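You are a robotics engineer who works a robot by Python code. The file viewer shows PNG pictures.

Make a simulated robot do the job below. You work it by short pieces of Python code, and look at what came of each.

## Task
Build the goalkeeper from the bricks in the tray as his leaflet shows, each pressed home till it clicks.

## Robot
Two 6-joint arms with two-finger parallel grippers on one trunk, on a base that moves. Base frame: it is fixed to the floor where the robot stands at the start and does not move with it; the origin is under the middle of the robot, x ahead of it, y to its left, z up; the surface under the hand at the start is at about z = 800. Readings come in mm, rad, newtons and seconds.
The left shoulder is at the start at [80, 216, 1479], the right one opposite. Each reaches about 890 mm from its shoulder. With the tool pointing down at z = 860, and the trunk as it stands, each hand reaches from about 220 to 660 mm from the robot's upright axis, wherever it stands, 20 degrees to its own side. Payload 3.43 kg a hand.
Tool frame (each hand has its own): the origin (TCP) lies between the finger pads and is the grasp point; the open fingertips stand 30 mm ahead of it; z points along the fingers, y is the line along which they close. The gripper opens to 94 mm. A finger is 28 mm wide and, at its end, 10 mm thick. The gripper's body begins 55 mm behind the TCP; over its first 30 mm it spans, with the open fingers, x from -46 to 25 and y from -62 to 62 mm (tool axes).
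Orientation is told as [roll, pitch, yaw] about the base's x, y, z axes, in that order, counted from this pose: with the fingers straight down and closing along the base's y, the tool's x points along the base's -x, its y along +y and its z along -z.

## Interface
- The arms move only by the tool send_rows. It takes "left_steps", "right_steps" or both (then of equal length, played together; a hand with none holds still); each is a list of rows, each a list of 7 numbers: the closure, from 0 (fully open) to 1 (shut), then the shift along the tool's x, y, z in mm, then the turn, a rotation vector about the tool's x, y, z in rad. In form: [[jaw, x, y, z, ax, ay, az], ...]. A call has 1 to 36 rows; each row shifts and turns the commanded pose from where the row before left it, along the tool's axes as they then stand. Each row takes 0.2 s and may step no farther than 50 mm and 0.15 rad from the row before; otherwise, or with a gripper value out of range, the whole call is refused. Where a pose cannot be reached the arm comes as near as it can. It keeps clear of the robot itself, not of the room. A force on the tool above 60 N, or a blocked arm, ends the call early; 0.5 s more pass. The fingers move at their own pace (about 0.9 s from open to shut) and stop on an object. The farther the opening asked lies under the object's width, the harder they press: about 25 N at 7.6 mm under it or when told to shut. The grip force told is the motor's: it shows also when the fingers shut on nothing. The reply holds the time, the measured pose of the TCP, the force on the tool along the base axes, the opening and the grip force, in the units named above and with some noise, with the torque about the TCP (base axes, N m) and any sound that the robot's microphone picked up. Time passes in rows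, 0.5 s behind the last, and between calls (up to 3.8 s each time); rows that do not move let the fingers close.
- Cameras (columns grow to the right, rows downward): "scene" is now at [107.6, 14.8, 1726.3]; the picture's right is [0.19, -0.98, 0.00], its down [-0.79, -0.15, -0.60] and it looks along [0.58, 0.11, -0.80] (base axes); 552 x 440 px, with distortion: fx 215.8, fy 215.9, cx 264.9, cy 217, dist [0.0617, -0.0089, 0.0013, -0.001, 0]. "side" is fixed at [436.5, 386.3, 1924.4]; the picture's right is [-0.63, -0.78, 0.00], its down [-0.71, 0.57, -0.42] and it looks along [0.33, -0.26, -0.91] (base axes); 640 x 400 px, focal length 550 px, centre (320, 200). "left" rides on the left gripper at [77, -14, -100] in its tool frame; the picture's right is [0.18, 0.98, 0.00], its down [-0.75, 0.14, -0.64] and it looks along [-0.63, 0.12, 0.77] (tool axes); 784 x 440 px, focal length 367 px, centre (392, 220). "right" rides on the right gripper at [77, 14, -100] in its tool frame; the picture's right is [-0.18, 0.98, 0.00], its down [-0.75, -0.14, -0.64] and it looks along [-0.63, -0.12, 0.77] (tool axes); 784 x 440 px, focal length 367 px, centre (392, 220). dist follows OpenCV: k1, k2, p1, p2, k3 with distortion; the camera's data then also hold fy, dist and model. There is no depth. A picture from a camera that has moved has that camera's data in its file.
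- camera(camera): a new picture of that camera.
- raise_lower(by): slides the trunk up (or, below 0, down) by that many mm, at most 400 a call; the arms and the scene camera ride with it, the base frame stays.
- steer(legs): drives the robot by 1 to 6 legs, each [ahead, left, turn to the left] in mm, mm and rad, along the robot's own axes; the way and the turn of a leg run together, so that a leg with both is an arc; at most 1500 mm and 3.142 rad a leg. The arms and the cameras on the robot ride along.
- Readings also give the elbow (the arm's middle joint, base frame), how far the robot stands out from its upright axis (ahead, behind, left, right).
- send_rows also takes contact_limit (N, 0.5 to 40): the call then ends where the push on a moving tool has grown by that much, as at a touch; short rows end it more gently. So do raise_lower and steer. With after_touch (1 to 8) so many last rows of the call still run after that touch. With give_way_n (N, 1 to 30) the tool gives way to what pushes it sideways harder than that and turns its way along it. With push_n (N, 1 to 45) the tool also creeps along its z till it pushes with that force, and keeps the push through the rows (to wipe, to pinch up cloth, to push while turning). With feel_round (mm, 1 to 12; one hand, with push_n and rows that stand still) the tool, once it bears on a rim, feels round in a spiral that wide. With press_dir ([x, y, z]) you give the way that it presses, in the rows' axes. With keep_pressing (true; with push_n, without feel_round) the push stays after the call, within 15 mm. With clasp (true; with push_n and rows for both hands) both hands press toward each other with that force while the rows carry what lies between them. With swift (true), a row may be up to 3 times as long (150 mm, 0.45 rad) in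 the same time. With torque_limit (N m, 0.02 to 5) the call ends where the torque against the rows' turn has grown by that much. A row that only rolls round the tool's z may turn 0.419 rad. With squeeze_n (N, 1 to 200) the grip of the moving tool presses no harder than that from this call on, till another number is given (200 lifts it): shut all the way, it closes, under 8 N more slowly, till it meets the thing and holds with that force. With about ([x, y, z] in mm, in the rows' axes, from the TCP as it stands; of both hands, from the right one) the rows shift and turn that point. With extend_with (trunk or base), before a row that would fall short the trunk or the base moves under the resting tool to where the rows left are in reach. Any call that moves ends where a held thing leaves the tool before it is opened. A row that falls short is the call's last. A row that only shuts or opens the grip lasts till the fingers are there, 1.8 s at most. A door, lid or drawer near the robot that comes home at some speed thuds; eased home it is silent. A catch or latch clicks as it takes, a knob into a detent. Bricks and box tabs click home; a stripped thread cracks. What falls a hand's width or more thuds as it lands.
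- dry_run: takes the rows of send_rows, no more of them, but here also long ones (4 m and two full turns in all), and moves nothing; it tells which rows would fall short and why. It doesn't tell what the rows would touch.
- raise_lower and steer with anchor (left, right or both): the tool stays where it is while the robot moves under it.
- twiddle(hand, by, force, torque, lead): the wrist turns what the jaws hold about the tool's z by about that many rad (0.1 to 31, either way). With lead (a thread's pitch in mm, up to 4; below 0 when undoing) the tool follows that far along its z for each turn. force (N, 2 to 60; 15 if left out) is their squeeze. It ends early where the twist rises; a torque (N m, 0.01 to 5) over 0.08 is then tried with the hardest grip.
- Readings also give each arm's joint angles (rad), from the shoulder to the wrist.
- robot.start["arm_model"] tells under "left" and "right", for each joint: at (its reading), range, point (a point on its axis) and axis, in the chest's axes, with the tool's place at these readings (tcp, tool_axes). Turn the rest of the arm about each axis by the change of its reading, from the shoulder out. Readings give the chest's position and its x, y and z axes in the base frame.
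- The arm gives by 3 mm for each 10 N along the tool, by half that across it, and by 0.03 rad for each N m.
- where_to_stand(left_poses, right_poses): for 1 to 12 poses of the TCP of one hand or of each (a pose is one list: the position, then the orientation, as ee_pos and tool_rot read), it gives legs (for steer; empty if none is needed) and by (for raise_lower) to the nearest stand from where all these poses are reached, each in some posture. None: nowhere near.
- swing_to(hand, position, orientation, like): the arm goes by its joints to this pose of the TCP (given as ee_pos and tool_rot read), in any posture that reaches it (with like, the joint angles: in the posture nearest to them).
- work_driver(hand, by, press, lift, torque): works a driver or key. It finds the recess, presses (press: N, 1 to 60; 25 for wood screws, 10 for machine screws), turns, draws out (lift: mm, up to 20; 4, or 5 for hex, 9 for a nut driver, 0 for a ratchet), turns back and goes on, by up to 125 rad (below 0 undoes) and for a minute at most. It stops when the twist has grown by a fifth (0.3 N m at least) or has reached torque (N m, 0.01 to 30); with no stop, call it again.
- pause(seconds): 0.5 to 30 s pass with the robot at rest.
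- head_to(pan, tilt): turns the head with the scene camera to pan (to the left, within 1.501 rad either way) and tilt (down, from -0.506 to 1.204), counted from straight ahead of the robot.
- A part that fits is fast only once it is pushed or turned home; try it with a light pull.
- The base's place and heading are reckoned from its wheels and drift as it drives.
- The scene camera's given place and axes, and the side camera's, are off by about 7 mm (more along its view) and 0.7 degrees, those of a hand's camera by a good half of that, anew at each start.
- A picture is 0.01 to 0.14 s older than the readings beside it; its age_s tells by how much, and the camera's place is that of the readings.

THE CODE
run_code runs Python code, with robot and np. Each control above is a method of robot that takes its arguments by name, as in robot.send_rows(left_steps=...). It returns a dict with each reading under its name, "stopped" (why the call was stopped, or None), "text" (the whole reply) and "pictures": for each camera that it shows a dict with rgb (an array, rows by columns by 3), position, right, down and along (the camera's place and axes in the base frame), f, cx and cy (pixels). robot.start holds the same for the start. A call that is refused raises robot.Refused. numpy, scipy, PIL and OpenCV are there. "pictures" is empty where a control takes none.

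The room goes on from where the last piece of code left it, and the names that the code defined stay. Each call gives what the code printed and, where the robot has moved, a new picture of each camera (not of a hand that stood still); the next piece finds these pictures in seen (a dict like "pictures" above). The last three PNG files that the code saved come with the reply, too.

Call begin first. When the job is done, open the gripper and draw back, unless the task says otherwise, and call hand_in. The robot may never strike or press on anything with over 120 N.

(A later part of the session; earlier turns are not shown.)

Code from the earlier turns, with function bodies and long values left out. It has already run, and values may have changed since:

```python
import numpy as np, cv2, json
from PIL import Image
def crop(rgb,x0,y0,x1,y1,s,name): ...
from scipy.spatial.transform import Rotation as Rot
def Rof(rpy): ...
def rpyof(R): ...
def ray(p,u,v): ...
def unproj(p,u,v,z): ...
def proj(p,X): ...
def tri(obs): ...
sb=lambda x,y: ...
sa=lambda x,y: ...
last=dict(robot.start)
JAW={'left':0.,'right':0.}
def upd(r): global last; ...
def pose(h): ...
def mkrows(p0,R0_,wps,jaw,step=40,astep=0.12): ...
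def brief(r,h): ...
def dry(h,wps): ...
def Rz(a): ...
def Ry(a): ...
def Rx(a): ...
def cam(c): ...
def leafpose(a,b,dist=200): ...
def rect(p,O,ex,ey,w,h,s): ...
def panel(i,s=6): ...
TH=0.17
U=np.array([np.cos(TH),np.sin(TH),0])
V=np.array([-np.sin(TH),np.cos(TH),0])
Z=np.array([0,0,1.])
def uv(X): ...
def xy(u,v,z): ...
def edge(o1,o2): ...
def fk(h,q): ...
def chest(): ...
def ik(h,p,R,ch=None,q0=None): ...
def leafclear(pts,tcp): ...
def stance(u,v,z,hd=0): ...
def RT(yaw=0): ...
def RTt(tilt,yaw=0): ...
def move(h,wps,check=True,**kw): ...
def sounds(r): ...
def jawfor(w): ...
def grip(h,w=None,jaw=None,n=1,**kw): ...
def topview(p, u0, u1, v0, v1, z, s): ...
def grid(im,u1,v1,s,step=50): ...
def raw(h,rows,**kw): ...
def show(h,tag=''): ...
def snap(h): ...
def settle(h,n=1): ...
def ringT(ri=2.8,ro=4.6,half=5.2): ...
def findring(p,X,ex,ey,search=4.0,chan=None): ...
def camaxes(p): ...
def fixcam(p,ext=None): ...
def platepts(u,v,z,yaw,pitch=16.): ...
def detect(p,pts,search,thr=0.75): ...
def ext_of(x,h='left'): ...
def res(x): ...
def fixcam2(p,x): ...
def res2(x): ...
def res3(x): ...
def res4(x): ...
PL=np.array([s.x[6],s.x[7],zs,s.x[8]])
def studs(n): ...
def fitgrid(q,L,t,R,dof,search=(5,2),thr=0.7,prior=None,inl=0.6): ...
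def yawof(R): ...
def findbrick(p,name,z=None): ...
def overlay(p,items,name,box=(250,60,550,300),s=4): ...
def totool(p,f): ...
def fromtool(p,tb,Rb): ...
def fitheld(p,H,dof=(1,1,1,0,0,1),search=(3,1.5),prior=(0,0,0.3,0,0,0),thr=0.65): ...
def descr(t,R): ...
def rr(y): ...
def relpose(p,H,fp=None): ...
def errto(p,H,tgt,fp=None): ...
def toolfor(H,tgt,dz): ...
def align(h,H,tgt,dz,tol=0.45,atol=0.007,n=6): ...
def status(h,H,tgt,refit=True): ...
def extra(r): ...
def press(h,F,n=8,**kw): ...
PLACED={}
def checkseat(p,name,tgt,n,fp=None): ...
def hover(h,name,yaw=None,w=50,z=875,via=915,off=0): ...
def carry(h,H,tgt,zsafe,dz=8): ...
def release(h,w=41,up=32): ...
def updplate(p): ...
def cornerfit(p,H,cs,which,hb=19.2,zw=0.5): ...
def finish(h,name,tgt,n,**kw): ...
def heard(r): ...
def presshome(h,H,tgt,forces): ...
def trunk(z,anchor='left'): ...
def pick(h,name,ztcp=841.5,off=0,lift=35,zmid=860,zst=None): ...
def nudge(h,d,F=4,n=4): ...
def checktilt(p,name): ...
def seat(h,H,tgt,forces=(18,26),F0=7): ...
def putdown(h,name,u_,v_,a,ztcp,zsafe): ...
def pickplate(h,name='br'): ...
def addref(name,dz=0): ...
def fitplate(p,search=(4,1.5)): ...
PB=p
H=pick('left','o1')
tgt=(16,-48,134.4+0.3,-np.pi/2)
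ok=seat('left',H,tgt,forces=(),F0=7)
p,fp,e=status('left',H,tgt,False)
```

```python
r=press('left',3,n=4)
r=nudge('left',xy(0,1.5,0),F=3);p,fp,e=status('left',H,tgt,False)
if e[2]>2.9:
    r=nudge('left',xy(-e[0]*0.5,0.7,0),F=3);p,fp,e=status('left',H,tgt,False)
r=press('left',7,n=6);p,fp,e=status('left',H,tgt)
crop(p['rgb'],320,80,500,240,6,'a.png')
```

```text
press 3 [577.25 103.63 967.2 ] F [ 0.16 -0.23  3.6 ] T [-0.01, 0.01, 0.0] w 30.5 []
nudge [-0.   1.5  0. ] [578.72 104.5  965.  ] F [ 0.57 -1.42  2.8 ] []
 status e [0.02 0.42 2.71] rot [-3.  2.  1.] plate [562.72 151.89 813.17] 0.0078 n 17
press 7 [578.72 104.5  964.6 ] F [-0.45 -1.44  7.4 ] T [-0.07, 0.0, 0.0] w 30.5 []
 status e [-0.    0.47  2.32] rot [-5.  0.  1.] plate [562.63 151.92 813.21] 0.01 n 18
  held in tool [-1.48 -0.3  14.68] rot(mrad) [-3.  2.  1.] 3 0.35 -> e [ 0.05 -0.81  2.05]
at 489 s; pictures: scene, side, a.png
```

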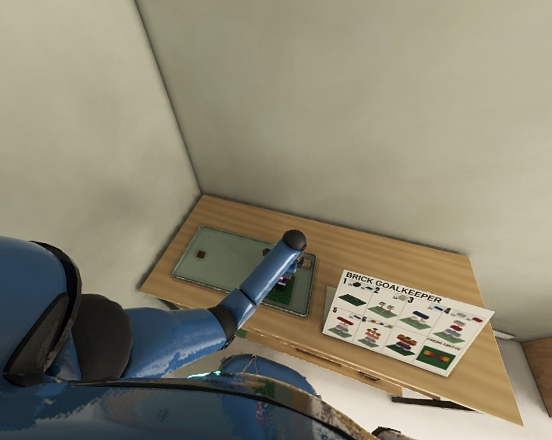

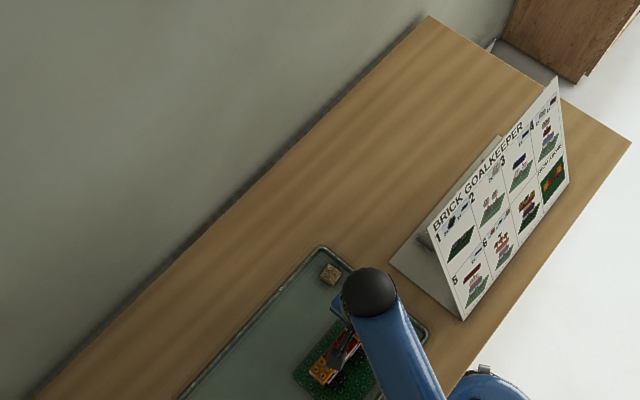

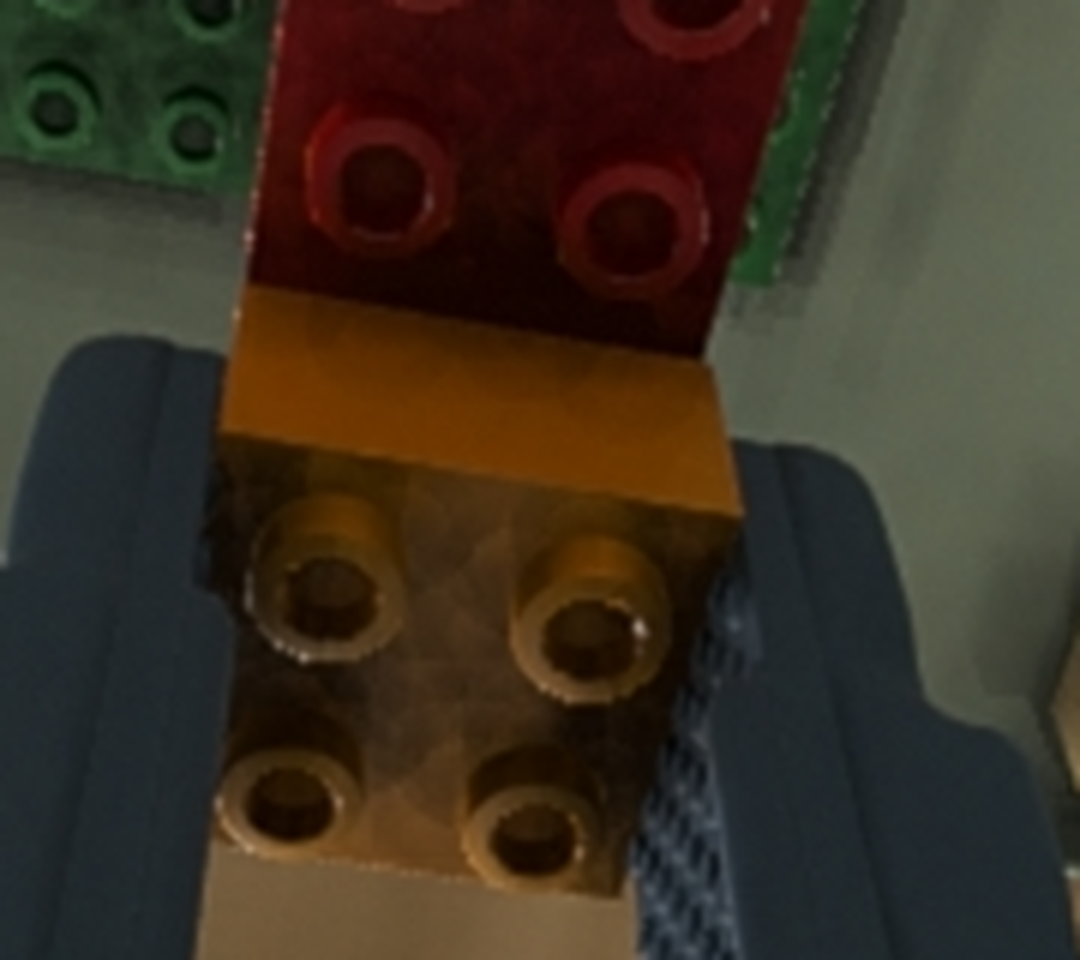

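```python
p=finish('left','o1',(16,-48,134.4,-np.pi/2),2,up=38)
RH=np.array([V,Z,U]).T
def RHt(t): # t=0 down, pi/2 level
    return Rot.from_rotvec(-V*t).as_matrix()@RT(-np.pi/2)
print(np.abs(RHt(np.pi/2)-RH).max())
wps=[(xy(555,150,1010),RHt(0.3)),(xy(510,200,1000),RHt(0.8)),(xy(505,200,950),RHt(1.3)),(xy(510,200,928),RH)]
dry('left',wps+[(xy(566,200,928),RH),(xy(515,200,928),RH),(xy(515,104,928),RH),(xy(566,104,928),RH)])
q0=last['left_joint angles']
for w in wps+[(xy(566,200,928),RH),(xy(515,104,928),RH),(xy(566,104,928),RH)]:
    q0,e_,pts=ik('left',*w,q0=q0);print(q0,round(e_,2),'elbow',uv(pts[3]),'wrist',uv(pts[5]))
```

```text
press 2 [578.66 104.71 964.7 ] F [-0.92 -0.65  0.7 ] T [-0.06, 0.04, 0.02] w 30.5 []
 open 40.5 [578.23 103.97 963.6 ] [ 0.95  0.24 -0.5 ] []
left uvz [ 578.03  104.62 1002.8 ] err [-0.19  0.64  1.2 ] [ 0. -2. -0.] F [ 0.52 -0.5   0.2 ] w 40.5 gf 0.0 stop None []
[]
 seat o1 [ 0.02 -0.45  2.63] yaw 3 n 4 0.08 plate [563.05 151.88 813.65] 0.0076
2.220446049250313e-16
every row is in reach
[-0.42 -0.02  0.    1.94 -0.12 -1.65 -1.17] 0.0 elbow [ 210.89  277.68 1131.59] wrist [ 494.43  149.92 1205.86]
[-0.46 -0.43  0.    2.1  -0.4  -0.96 -0.99] 0.0 elbow [  77.24  343.3  1149.81] wrist [ 362.95  199.91 1142.86]
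[-0.62 -0.46  0.    1.67 -1.63 -0.6   0.26] 0.0 elbow [  78.39  366.04 1153.72] wrist [ 307.46  199.89 1004.86]
[-0.63 -0.34  0.    1.3  -2.23 -0.85  0.87] 0.0 elbow [ 113.03  341.92 1140.66] wrist [304.98 199.89 928.01]
[-0.47 -0.23  0.    1.22 -2.39 -0.73  0.97] 0.0 elbow [ 142.22  310.94 1133.07] wrist [360.98 199.89 928.01]
[-0.97 -0.16  0.    1.16 -1.92 -1.08  0.66] 0.0 elbow [ 170.57  307.98 1130.87] wrist [309.98 103.89 928.  ]
[-0.8  -0.07  0.    1.07 -2.05 -0.95  0.72] 0.0 elbow [ 189.88  282.76 1130.41] wrist [360.98 103.89 928.  ]
at 493 s; pictures: scene, left, side
```

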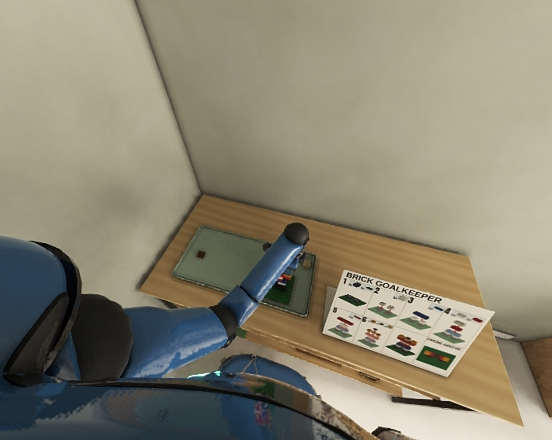

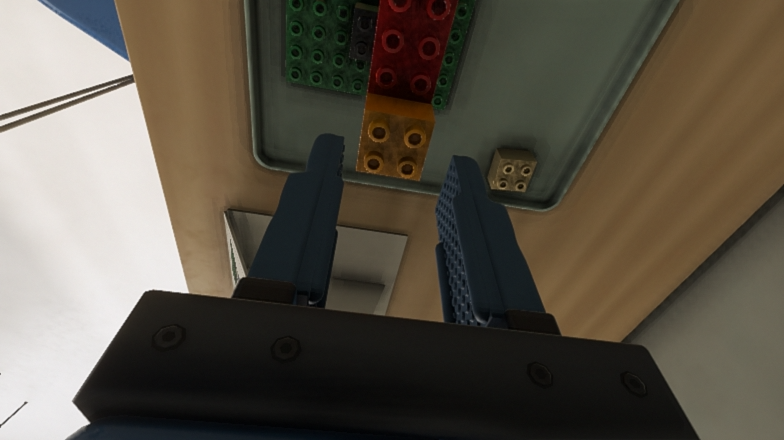

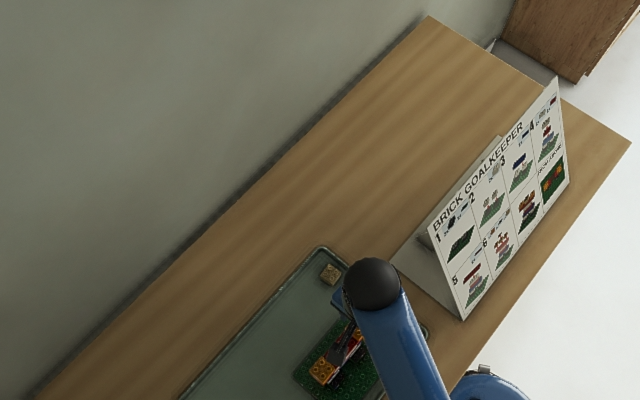

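```python
r=move('left',wps,step=15,astep=0.07,jaw=jawfor(58));settle('left')
p=snap('left');print(last['left_joint angles'])
def boxes():
    out=[]
    for k,(t_,n_) in PLACED.items():
        hb=6.4 if k=='br' else 19.2
        out.append((np.array(t_[:3]),Rz(t_[3]),n_*8-0.2,15.8,hb))
    return out
def wire(p,t,R,name,box=(0,0,784,440),s=2):
    q=fixcam(p);x0,y0,x1,y1=box
    im=cv2.resize(p['rgb'][y0:y1,x0:x1],None,fx=s,fy=s,interpolation=cv2.INTER_CUBIC)
    for c,Rb,a,b,hb in boxes():
        C_=np.array([(sx*a,sy*b,-4.5-lo*hb) for sx in(-1,1) for sy in(-1,1) for lo in(0,1)])
        P_=(proj(q,(C_@Rb.T+c)@R.T+t)-[x0,y0]+0.5)*s-0.5
        for i in range(8):
            for j in range(i):
                if bin(i^j).count('1')==1: cv2.line(im,tuple(np.round(P_[i]*8).astype(int)),tuple(np.round(P_[j]*8).astype(int)),(0,255,255),1,cv2.LINE_AA,3)
    Image.fromarray(im).save(name)
wire(p,xy(*PL[:3]),Rz(TH+PL[3]),'a.png',(130,0,600,320),3)
```

```text
left uvz [510.13 199.06 927.5 ] err [ 0.13 -0.94 -0.5 ] [-4.  3.  3.] F [0.21 0.06 0.1 ] w 57.7 gf 0.1 stop None []
[-0.634, -0.344, 0.0, 1.306, -2.222, -0.852, 0.864]
at 498 s; pictures: scene, left, side, a.png
```

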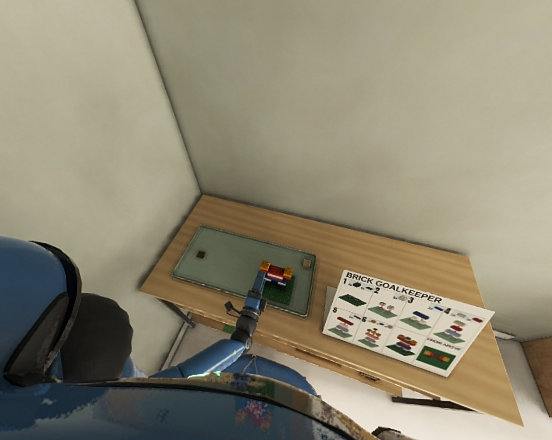

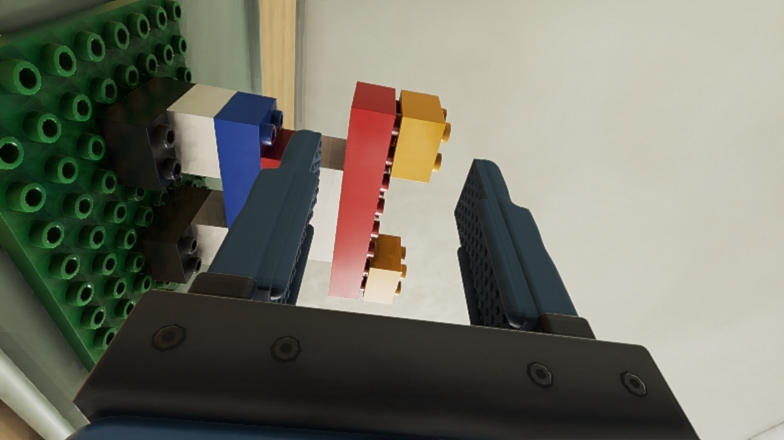

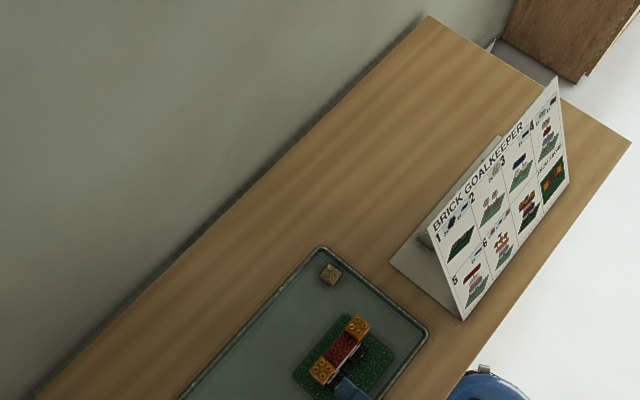

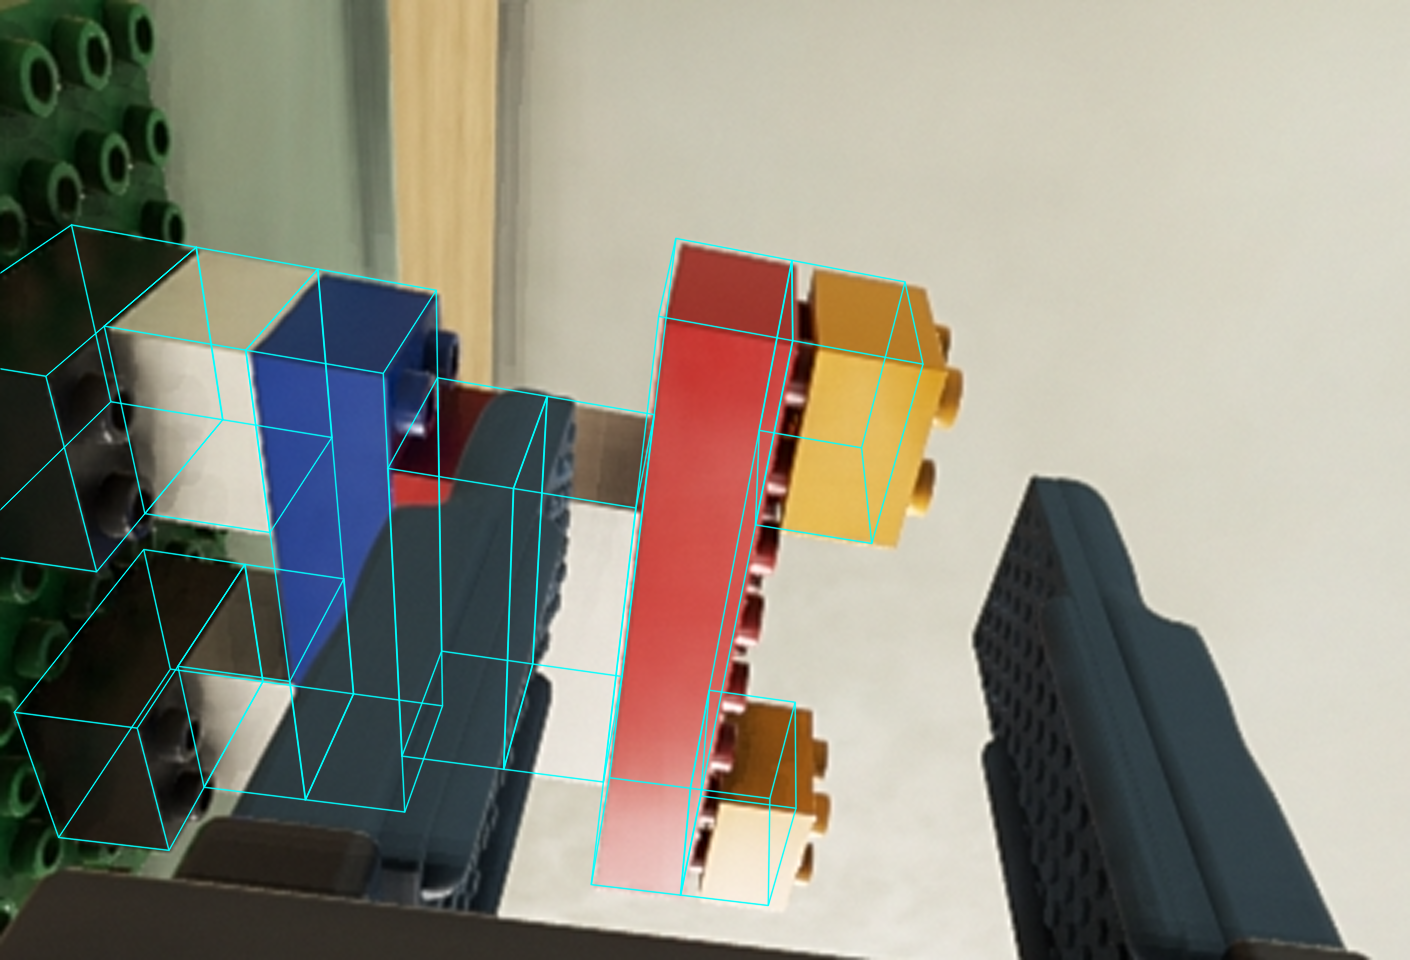

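```python
r=move('left',[(xy(525,203.5,929),RH)],step=6)
r=move('left',[(xy(566,203.5,929),RH)],step=3,contact_limit=2.5);settle('left')
p=snap('left')
wire(p,xy(*PL[:3]),Rz(TH+PL[3]),'a.png',(200,40,560,320),4)
```

```text
left uvz [526.22 203.51 929.8 ] err [1.22 0.01 0.8 ] [5. 1. 2.] F [-0.33 -0.15  0.7 ] w 57.7 gf 0.1 stop None []
left uvz [564.67 203.5  928.  ] err [-1.33  0.   -1.  ] [-6. -4.  4.] F [ 0.23 -0.44  0.8 ] w 57.7 gf 0.1 stop None []
at 503 s; pictures: scene, left, side, a.png
```

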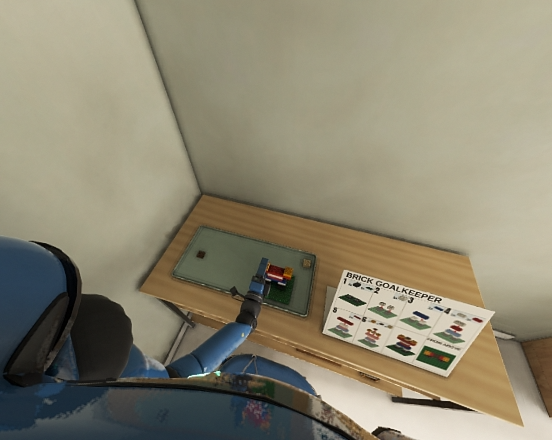

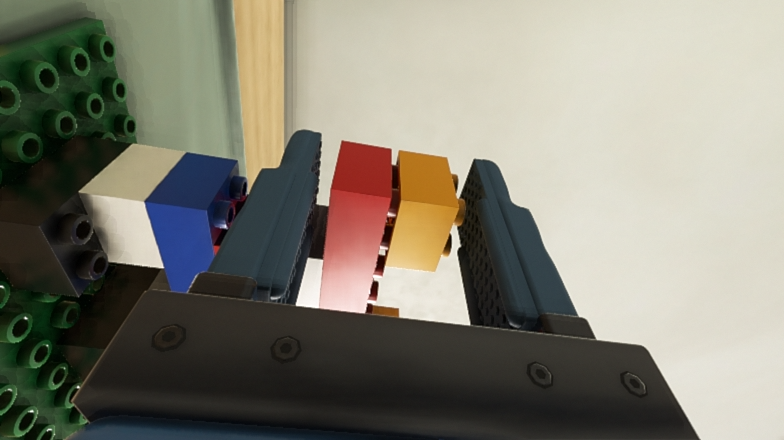

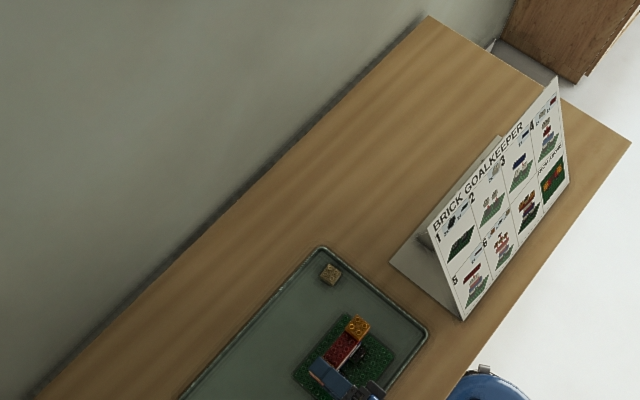

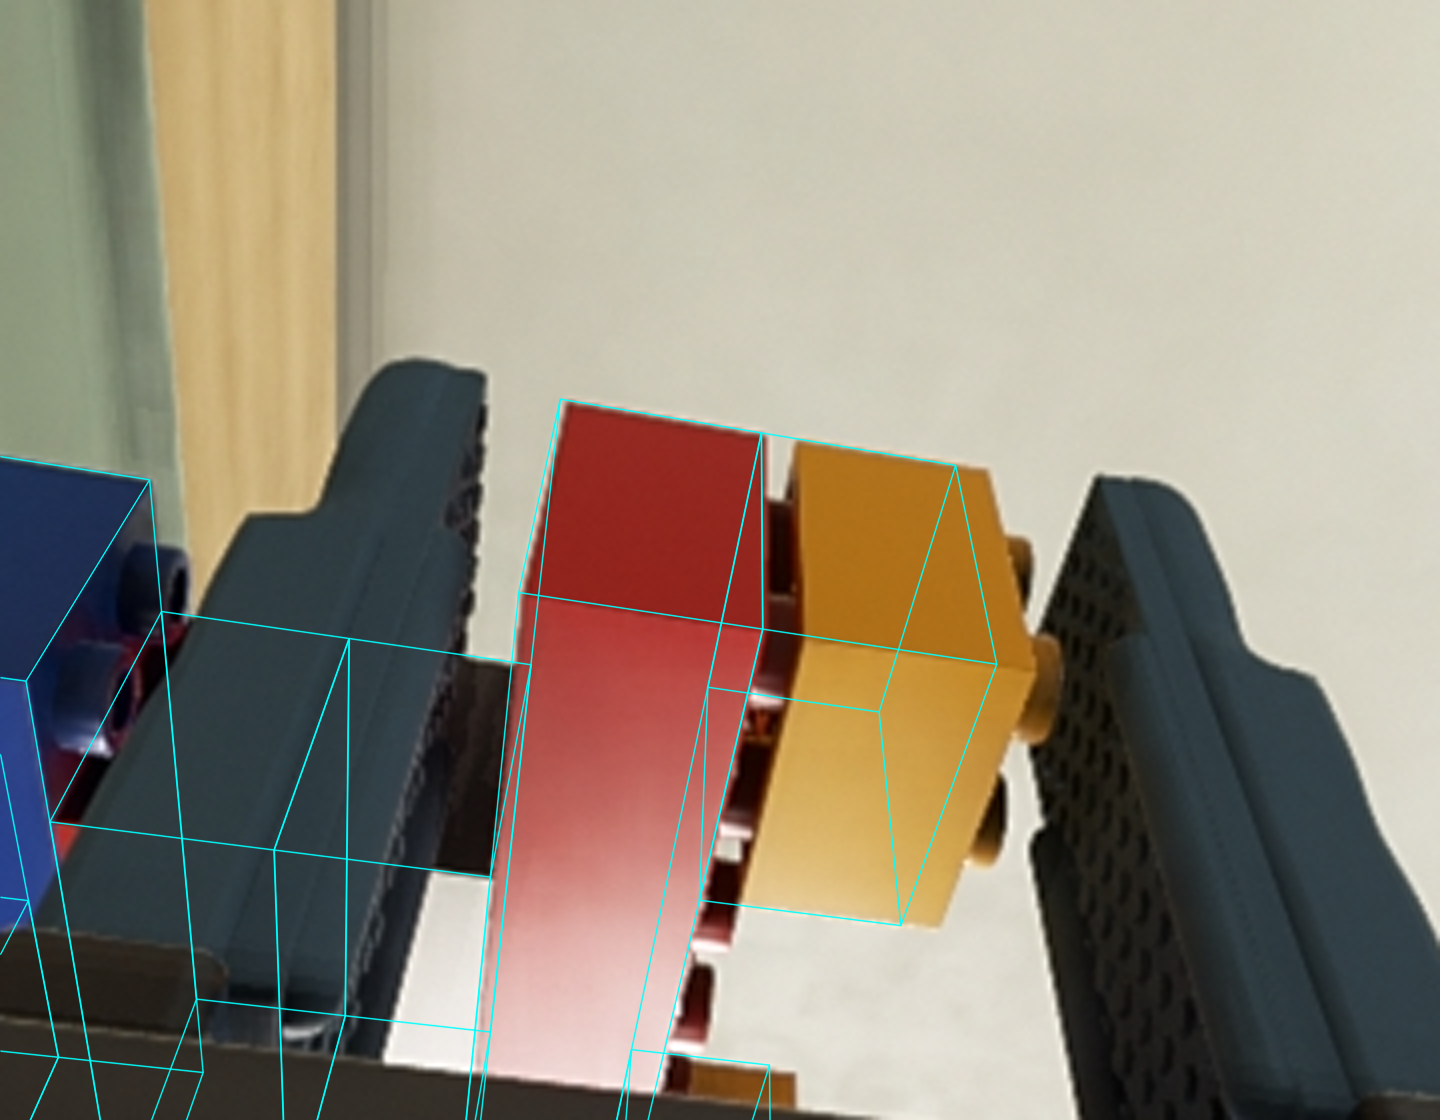

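```python
def pinch(levels=(5,10,15,20,200)):
    JAW['left']=1
    for sq in levels:
        r=raw('left',[[1,0,0,0,0,0,0]],squeeze_n=sq);c=heard(r);ex=extra(r)
        r=raw('left',[[1,0,0,0,0,0,0]]*4);c=c or heard(r)
        F=uv(r['left_mean force'])
        print(sq,'w',r['left_gripper_width'],'gf',r['left_finger_force'],'F',F,'T',uv(r['left_torque']),uv(r['left_ee_pos']),ex,extra(r))
        if c: return True
        if abs(F[2])>3.5:
            r=raw('left',[[1,0,float(np.sign(F[2])*0.6),0,0,0,0],[1,0,0,0,0,0,0]]);print('  recentre',uv(r['left_ft_force']),extra(r))
            if heard(r): return True
    return False
ok=pinch();print(ok)
p=snap('left');crop(p['rgb'],260,90,540,300,5,'a.png')
```

```text
5 w 49.0 gf 5.3 F [-0.33  0.49  0.28] T [-0.01 -0.09  0.  ] [563.89 204.85 929.1 ] [] []
10 w 46.6 gf 8.5 F [0.11 0.41 2.02] T [ 0.01 -0.22 -0.01] [563.8  204.36 928.9 ] [] []
15 w 46.6 gf 14.5 F [-0.42  0.47  0.24] T [-0.13 -0.05 -0.07] [562.79 203.21 928.6 ] [] []
20 w 46.4 gf 19.2 F [-0.29 -0.33  0.58] T [-0.26 -0.17 -0.01] [562.74 202.92 928.9 ] [] []
200 w 46.2 gf 24.8 F [-0.44 -0.32  1.33] T [-0.31 -0.12 -0.03] [562.76 203.02 928.8 ] [] []
False
at 517 s; pictures: scene, left, side, a.png
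```

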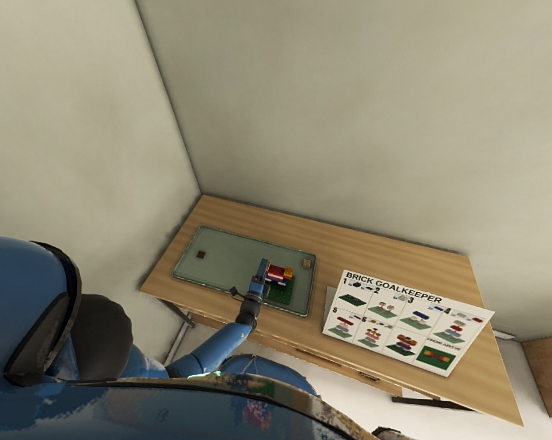

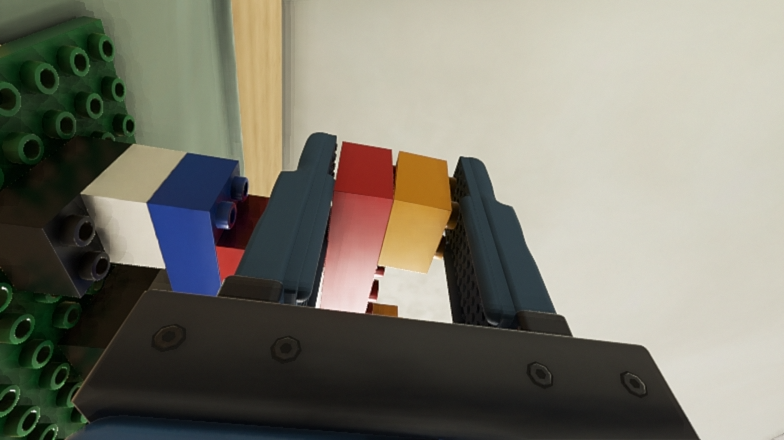

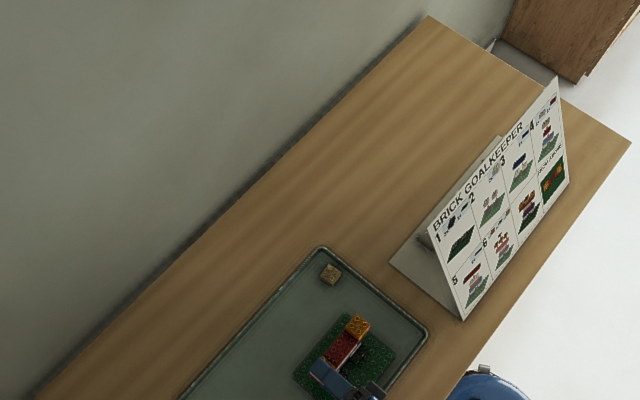

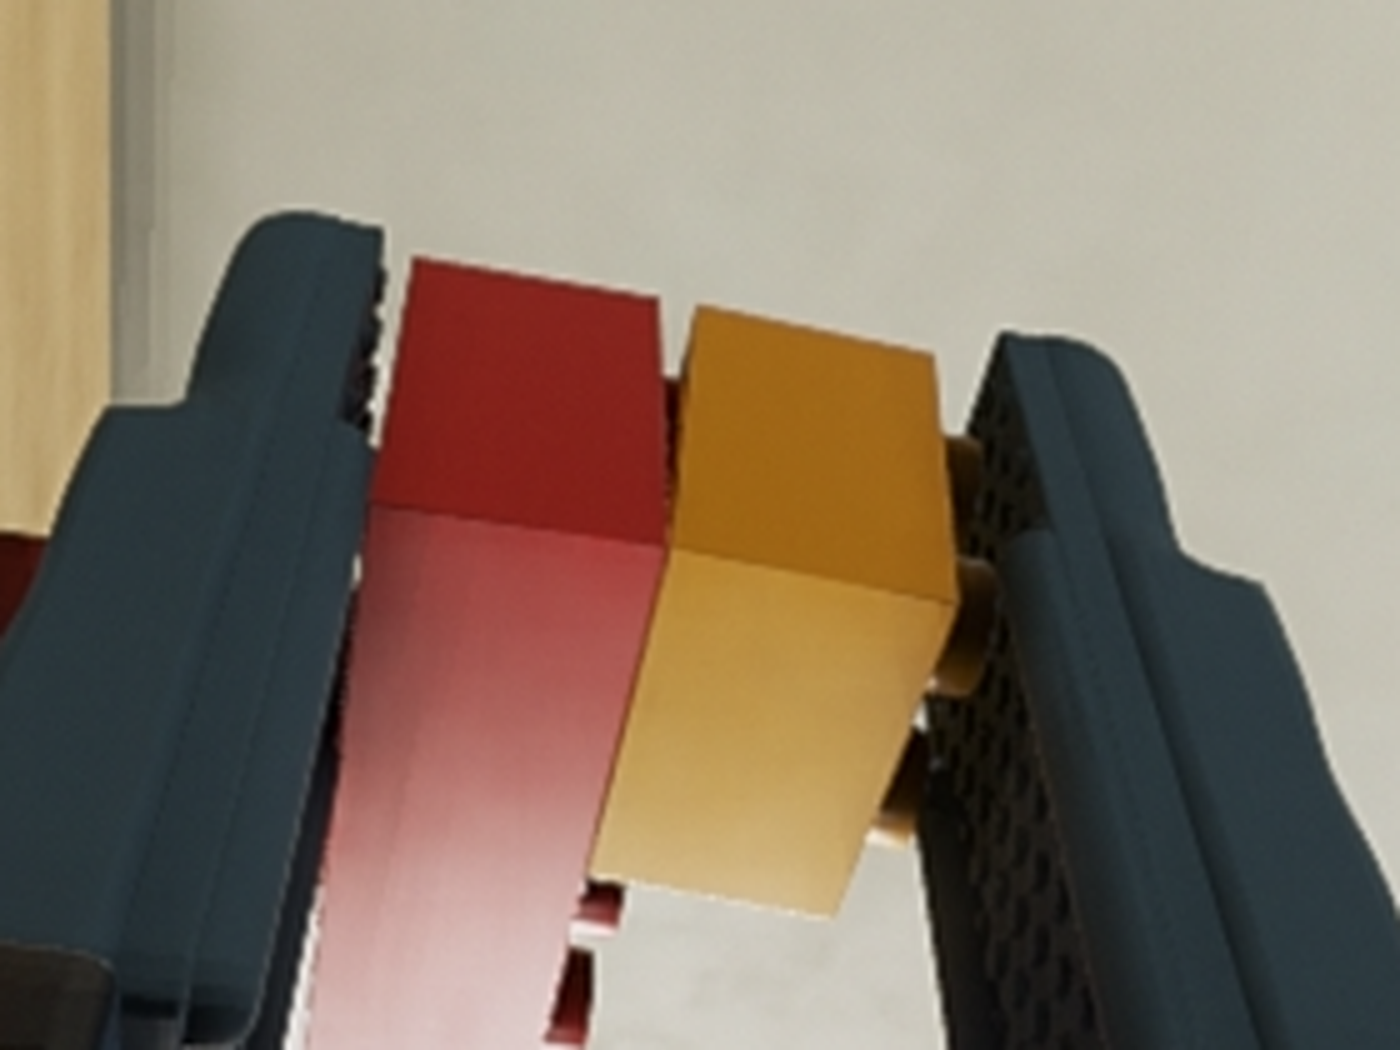

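```python
pk=p
grip('left',w=58)
q=fixcam(pk)
def intool(p,u,v,axis,val):
    q=fixcam(p);d=p['R'].T@ray(q,u,v);o=p['R'].T@(q['position']-p['tcp']);return o+d*(val-o[axis])/d[axis]
for nm,(x,y) in dict(railL=(350,422),railL2=(374,450),railR=(1030,530),railR2=(1005,548),tipL=(383,230),tipR=(1003,333)).items():
    print(nm,[intool(pk,260+(x+.5)/5-.5,90+(y+.5)/5-.5,0,xx) for xx in (13.5,15)])
for nm,(x,y) in dict(red_front_end_bottom=(370,502),red_back_end_bottom=(414,257)).items():
    print(nm,intool(pk,260+(x+.5)/5-.5,90+(y+.5)/5-.5,0,12))
p=snap('left');crop(p['rgb'],260,90,540,300,5,'a.png')
```

```text
left w 58.1 gf 0.1 F [-0.07 -0.39 -0.8 ] None []
railL [array([ 13.5 , -23.29,   3.65]), array([ 15.  , -23.12,   1.38])]
railL2 [array([ 13.5 , -21.45,   0.93]), array([ 15.  , -21.32,  -1.28])]
railR [array([13.5 , 21.8 ,  3.11]), array([15.  , 20.95,  0.86])]
railR2 [array([13.5 , 19.68,  0.59]), array([15.  , 18.88, -1.61])]
tipL [array([ 13.5 , -24.14,  29.87]), array([ 15.  , -23.95,  27.01])]
tipR [array([13.5 , 24.03, 29.76]), array([15.  , 23.12, 26.9 ])]
red_front_end_bottom [ 12.   -21.17  -2.56]
red_back_end_bottom [ 12.   -21.62  29.31]
at 520 s; pictures: scene, left, side, a.png
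```

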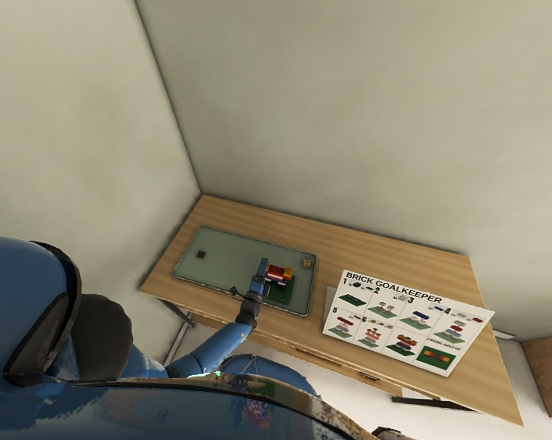

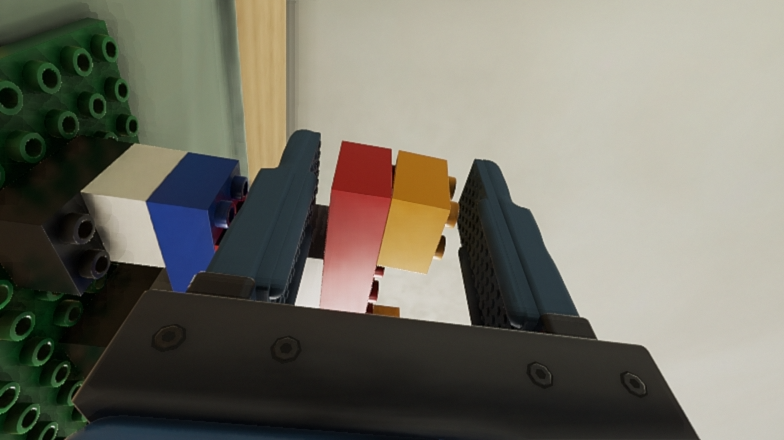

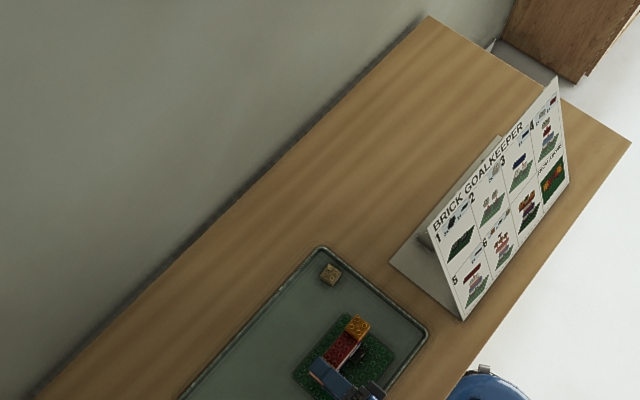

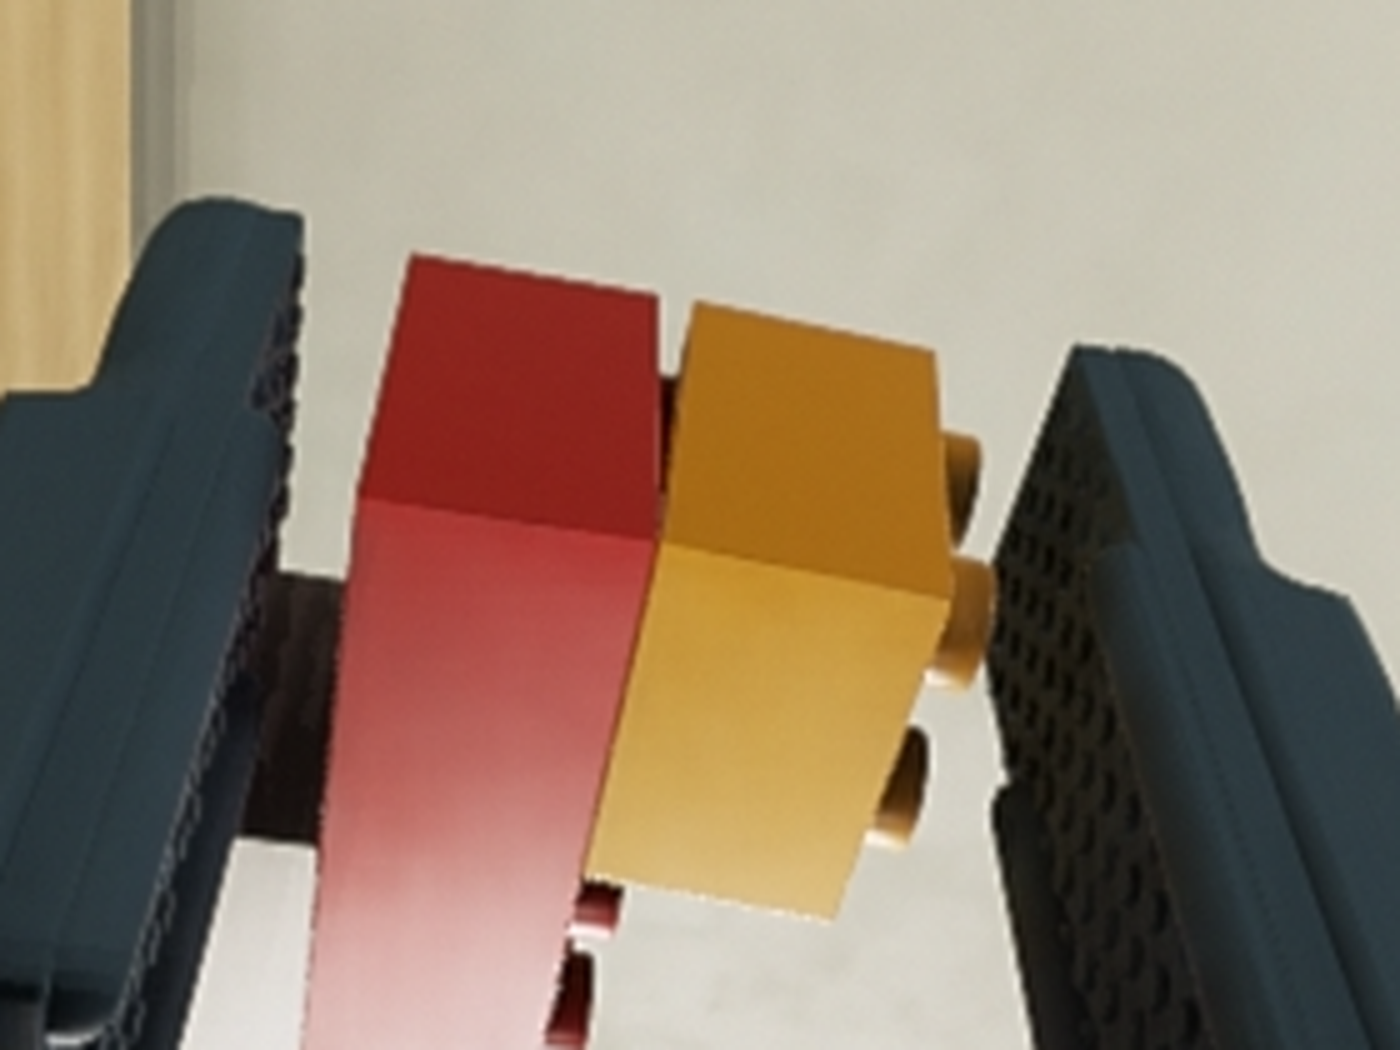

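```python
r=move('left',[(xy(555,202.5,929.3),RH)],step=3,contact_limit=2.5);settle('left');show('left')
p=snap('left');crop(p['rgb'],260,70,540,280,4,'b.png')
ok=pinch();print(ok)
p=snap('left');crop(p['rgb'],260,70,540,280,5,'a.png')
```

```text
left uvz [555.41 202.15 929.1 ] err [ 0.41 -0.35 -0.2 ] [-1. -4. -3.] F [-0.41  0.58 -0.4 ] w 58.1 gf 0.0 stop None []
 [555.41 202.15 929.1 ] [ 1210. -1215. -1209.] [-0.77 -0.37 -0.5 ] [ 100.8   74.2 1492.7]
5 w 44.4 gf 5.1 F [-0.11  0.7   0.49] T [-0.07  0.06  0.02] [555.47 201.94 929.3 ] [] []
10 w 43.8 gf 9.5 F [-0.14  0.36  1.48] T [-0.04  0.03  0.  ] [555.57 201.92 929.2 ] [] []
15 w 43.3 gf 13.3 F [-0.23  0.47  0.65] T [-0.03  0.11  0.  ] [555.59 202.02 929.2 ] [] []
20 w 42.1 gf 17.5 F [-0.26  0.02 -0.49] T [-0.03  0.11 -0.03] [555.59 202.02 929.6 ] ['heard: click'] []
True
at 533 s; pictures: scene, left, side, b.png, a.png
```

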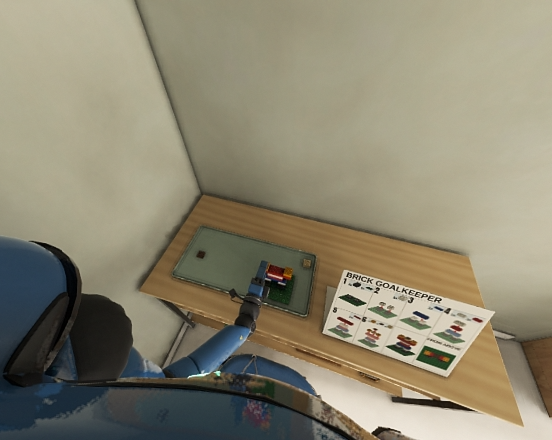

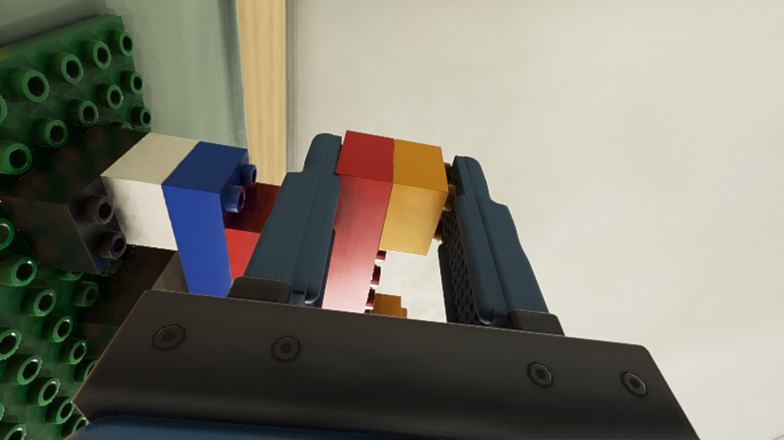

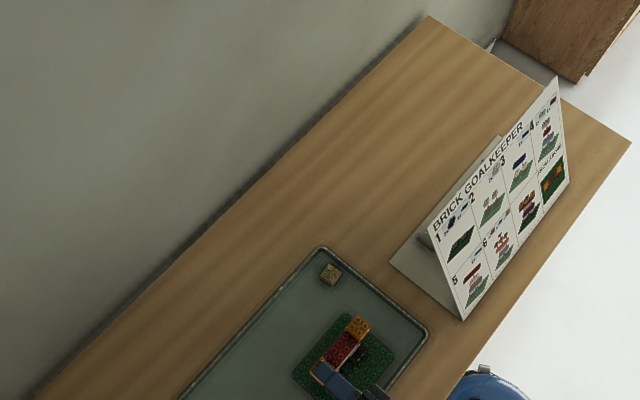

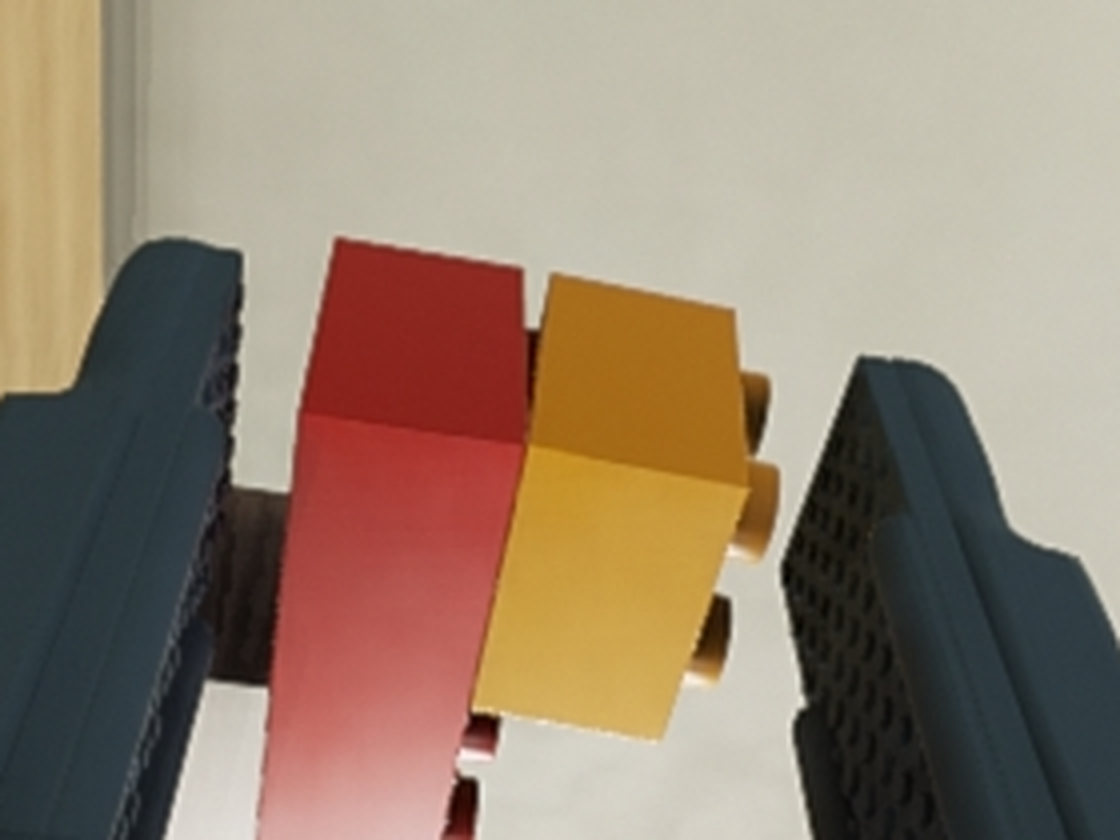

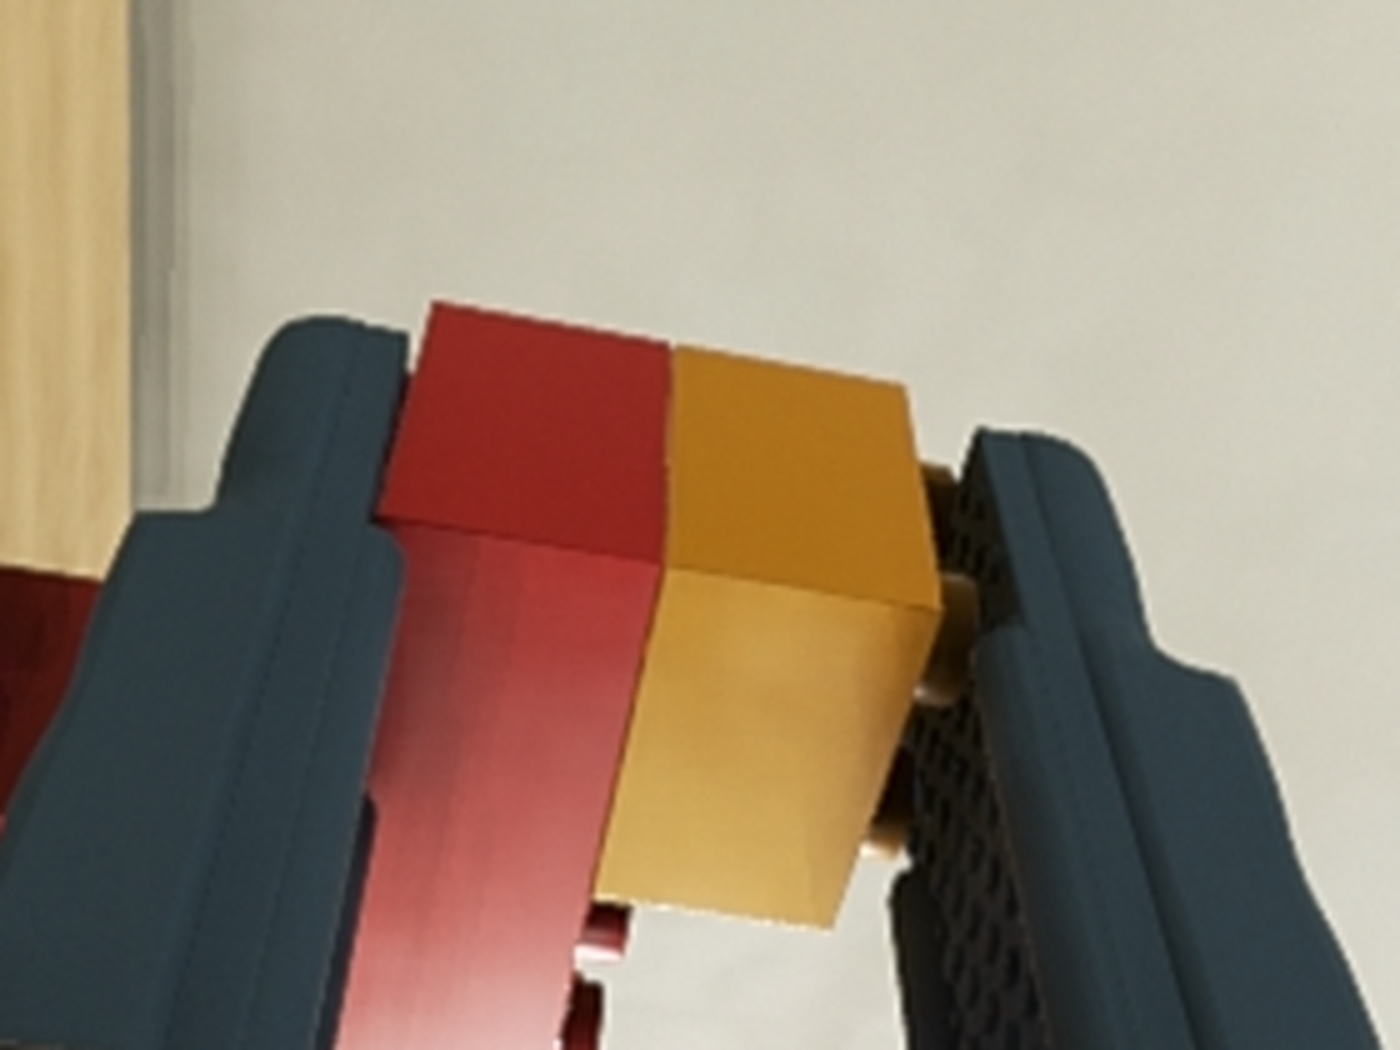

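```python
pinch((200,))
grip('left',w=58)
move('left',[(xy(518,202.5,929.3),RH)],step=5)
move('left',[(xy(518,100,929.5),RH)],step=12);settle('left')
p=snap('left');wire(p,xy(*PL[:3]),Rz(TH+PL[3]),'a.png',(130,0,600,320),3)
```

```text
200 w 42.1 gf 24.8 F [0.43 0.29 0.27] T [-0.01  0.09  0.03] [555.88 201.97 929.3 ] [] []
left w 58.3 gf 0.1 F [ 0.24 -0.35 -0.2 ] None []
left uvz [518.28 203.96 929.3 ] err [0.28 1.46 0.  ] [-1.  2.  5.] F [-0.28  0.15  0.6 ] w 58.3 gf 0.0 stop None []
left uvz [518.54  99.1  928.7 ] err [ 0.54 -0.9  -0.8 ] [ 0.  1. -0.] F [-0.69  0.12 -0.4 ] w 58.3 gf 0.0 stop None []
at 542 s; pictures: scene, left, side, a.png
```

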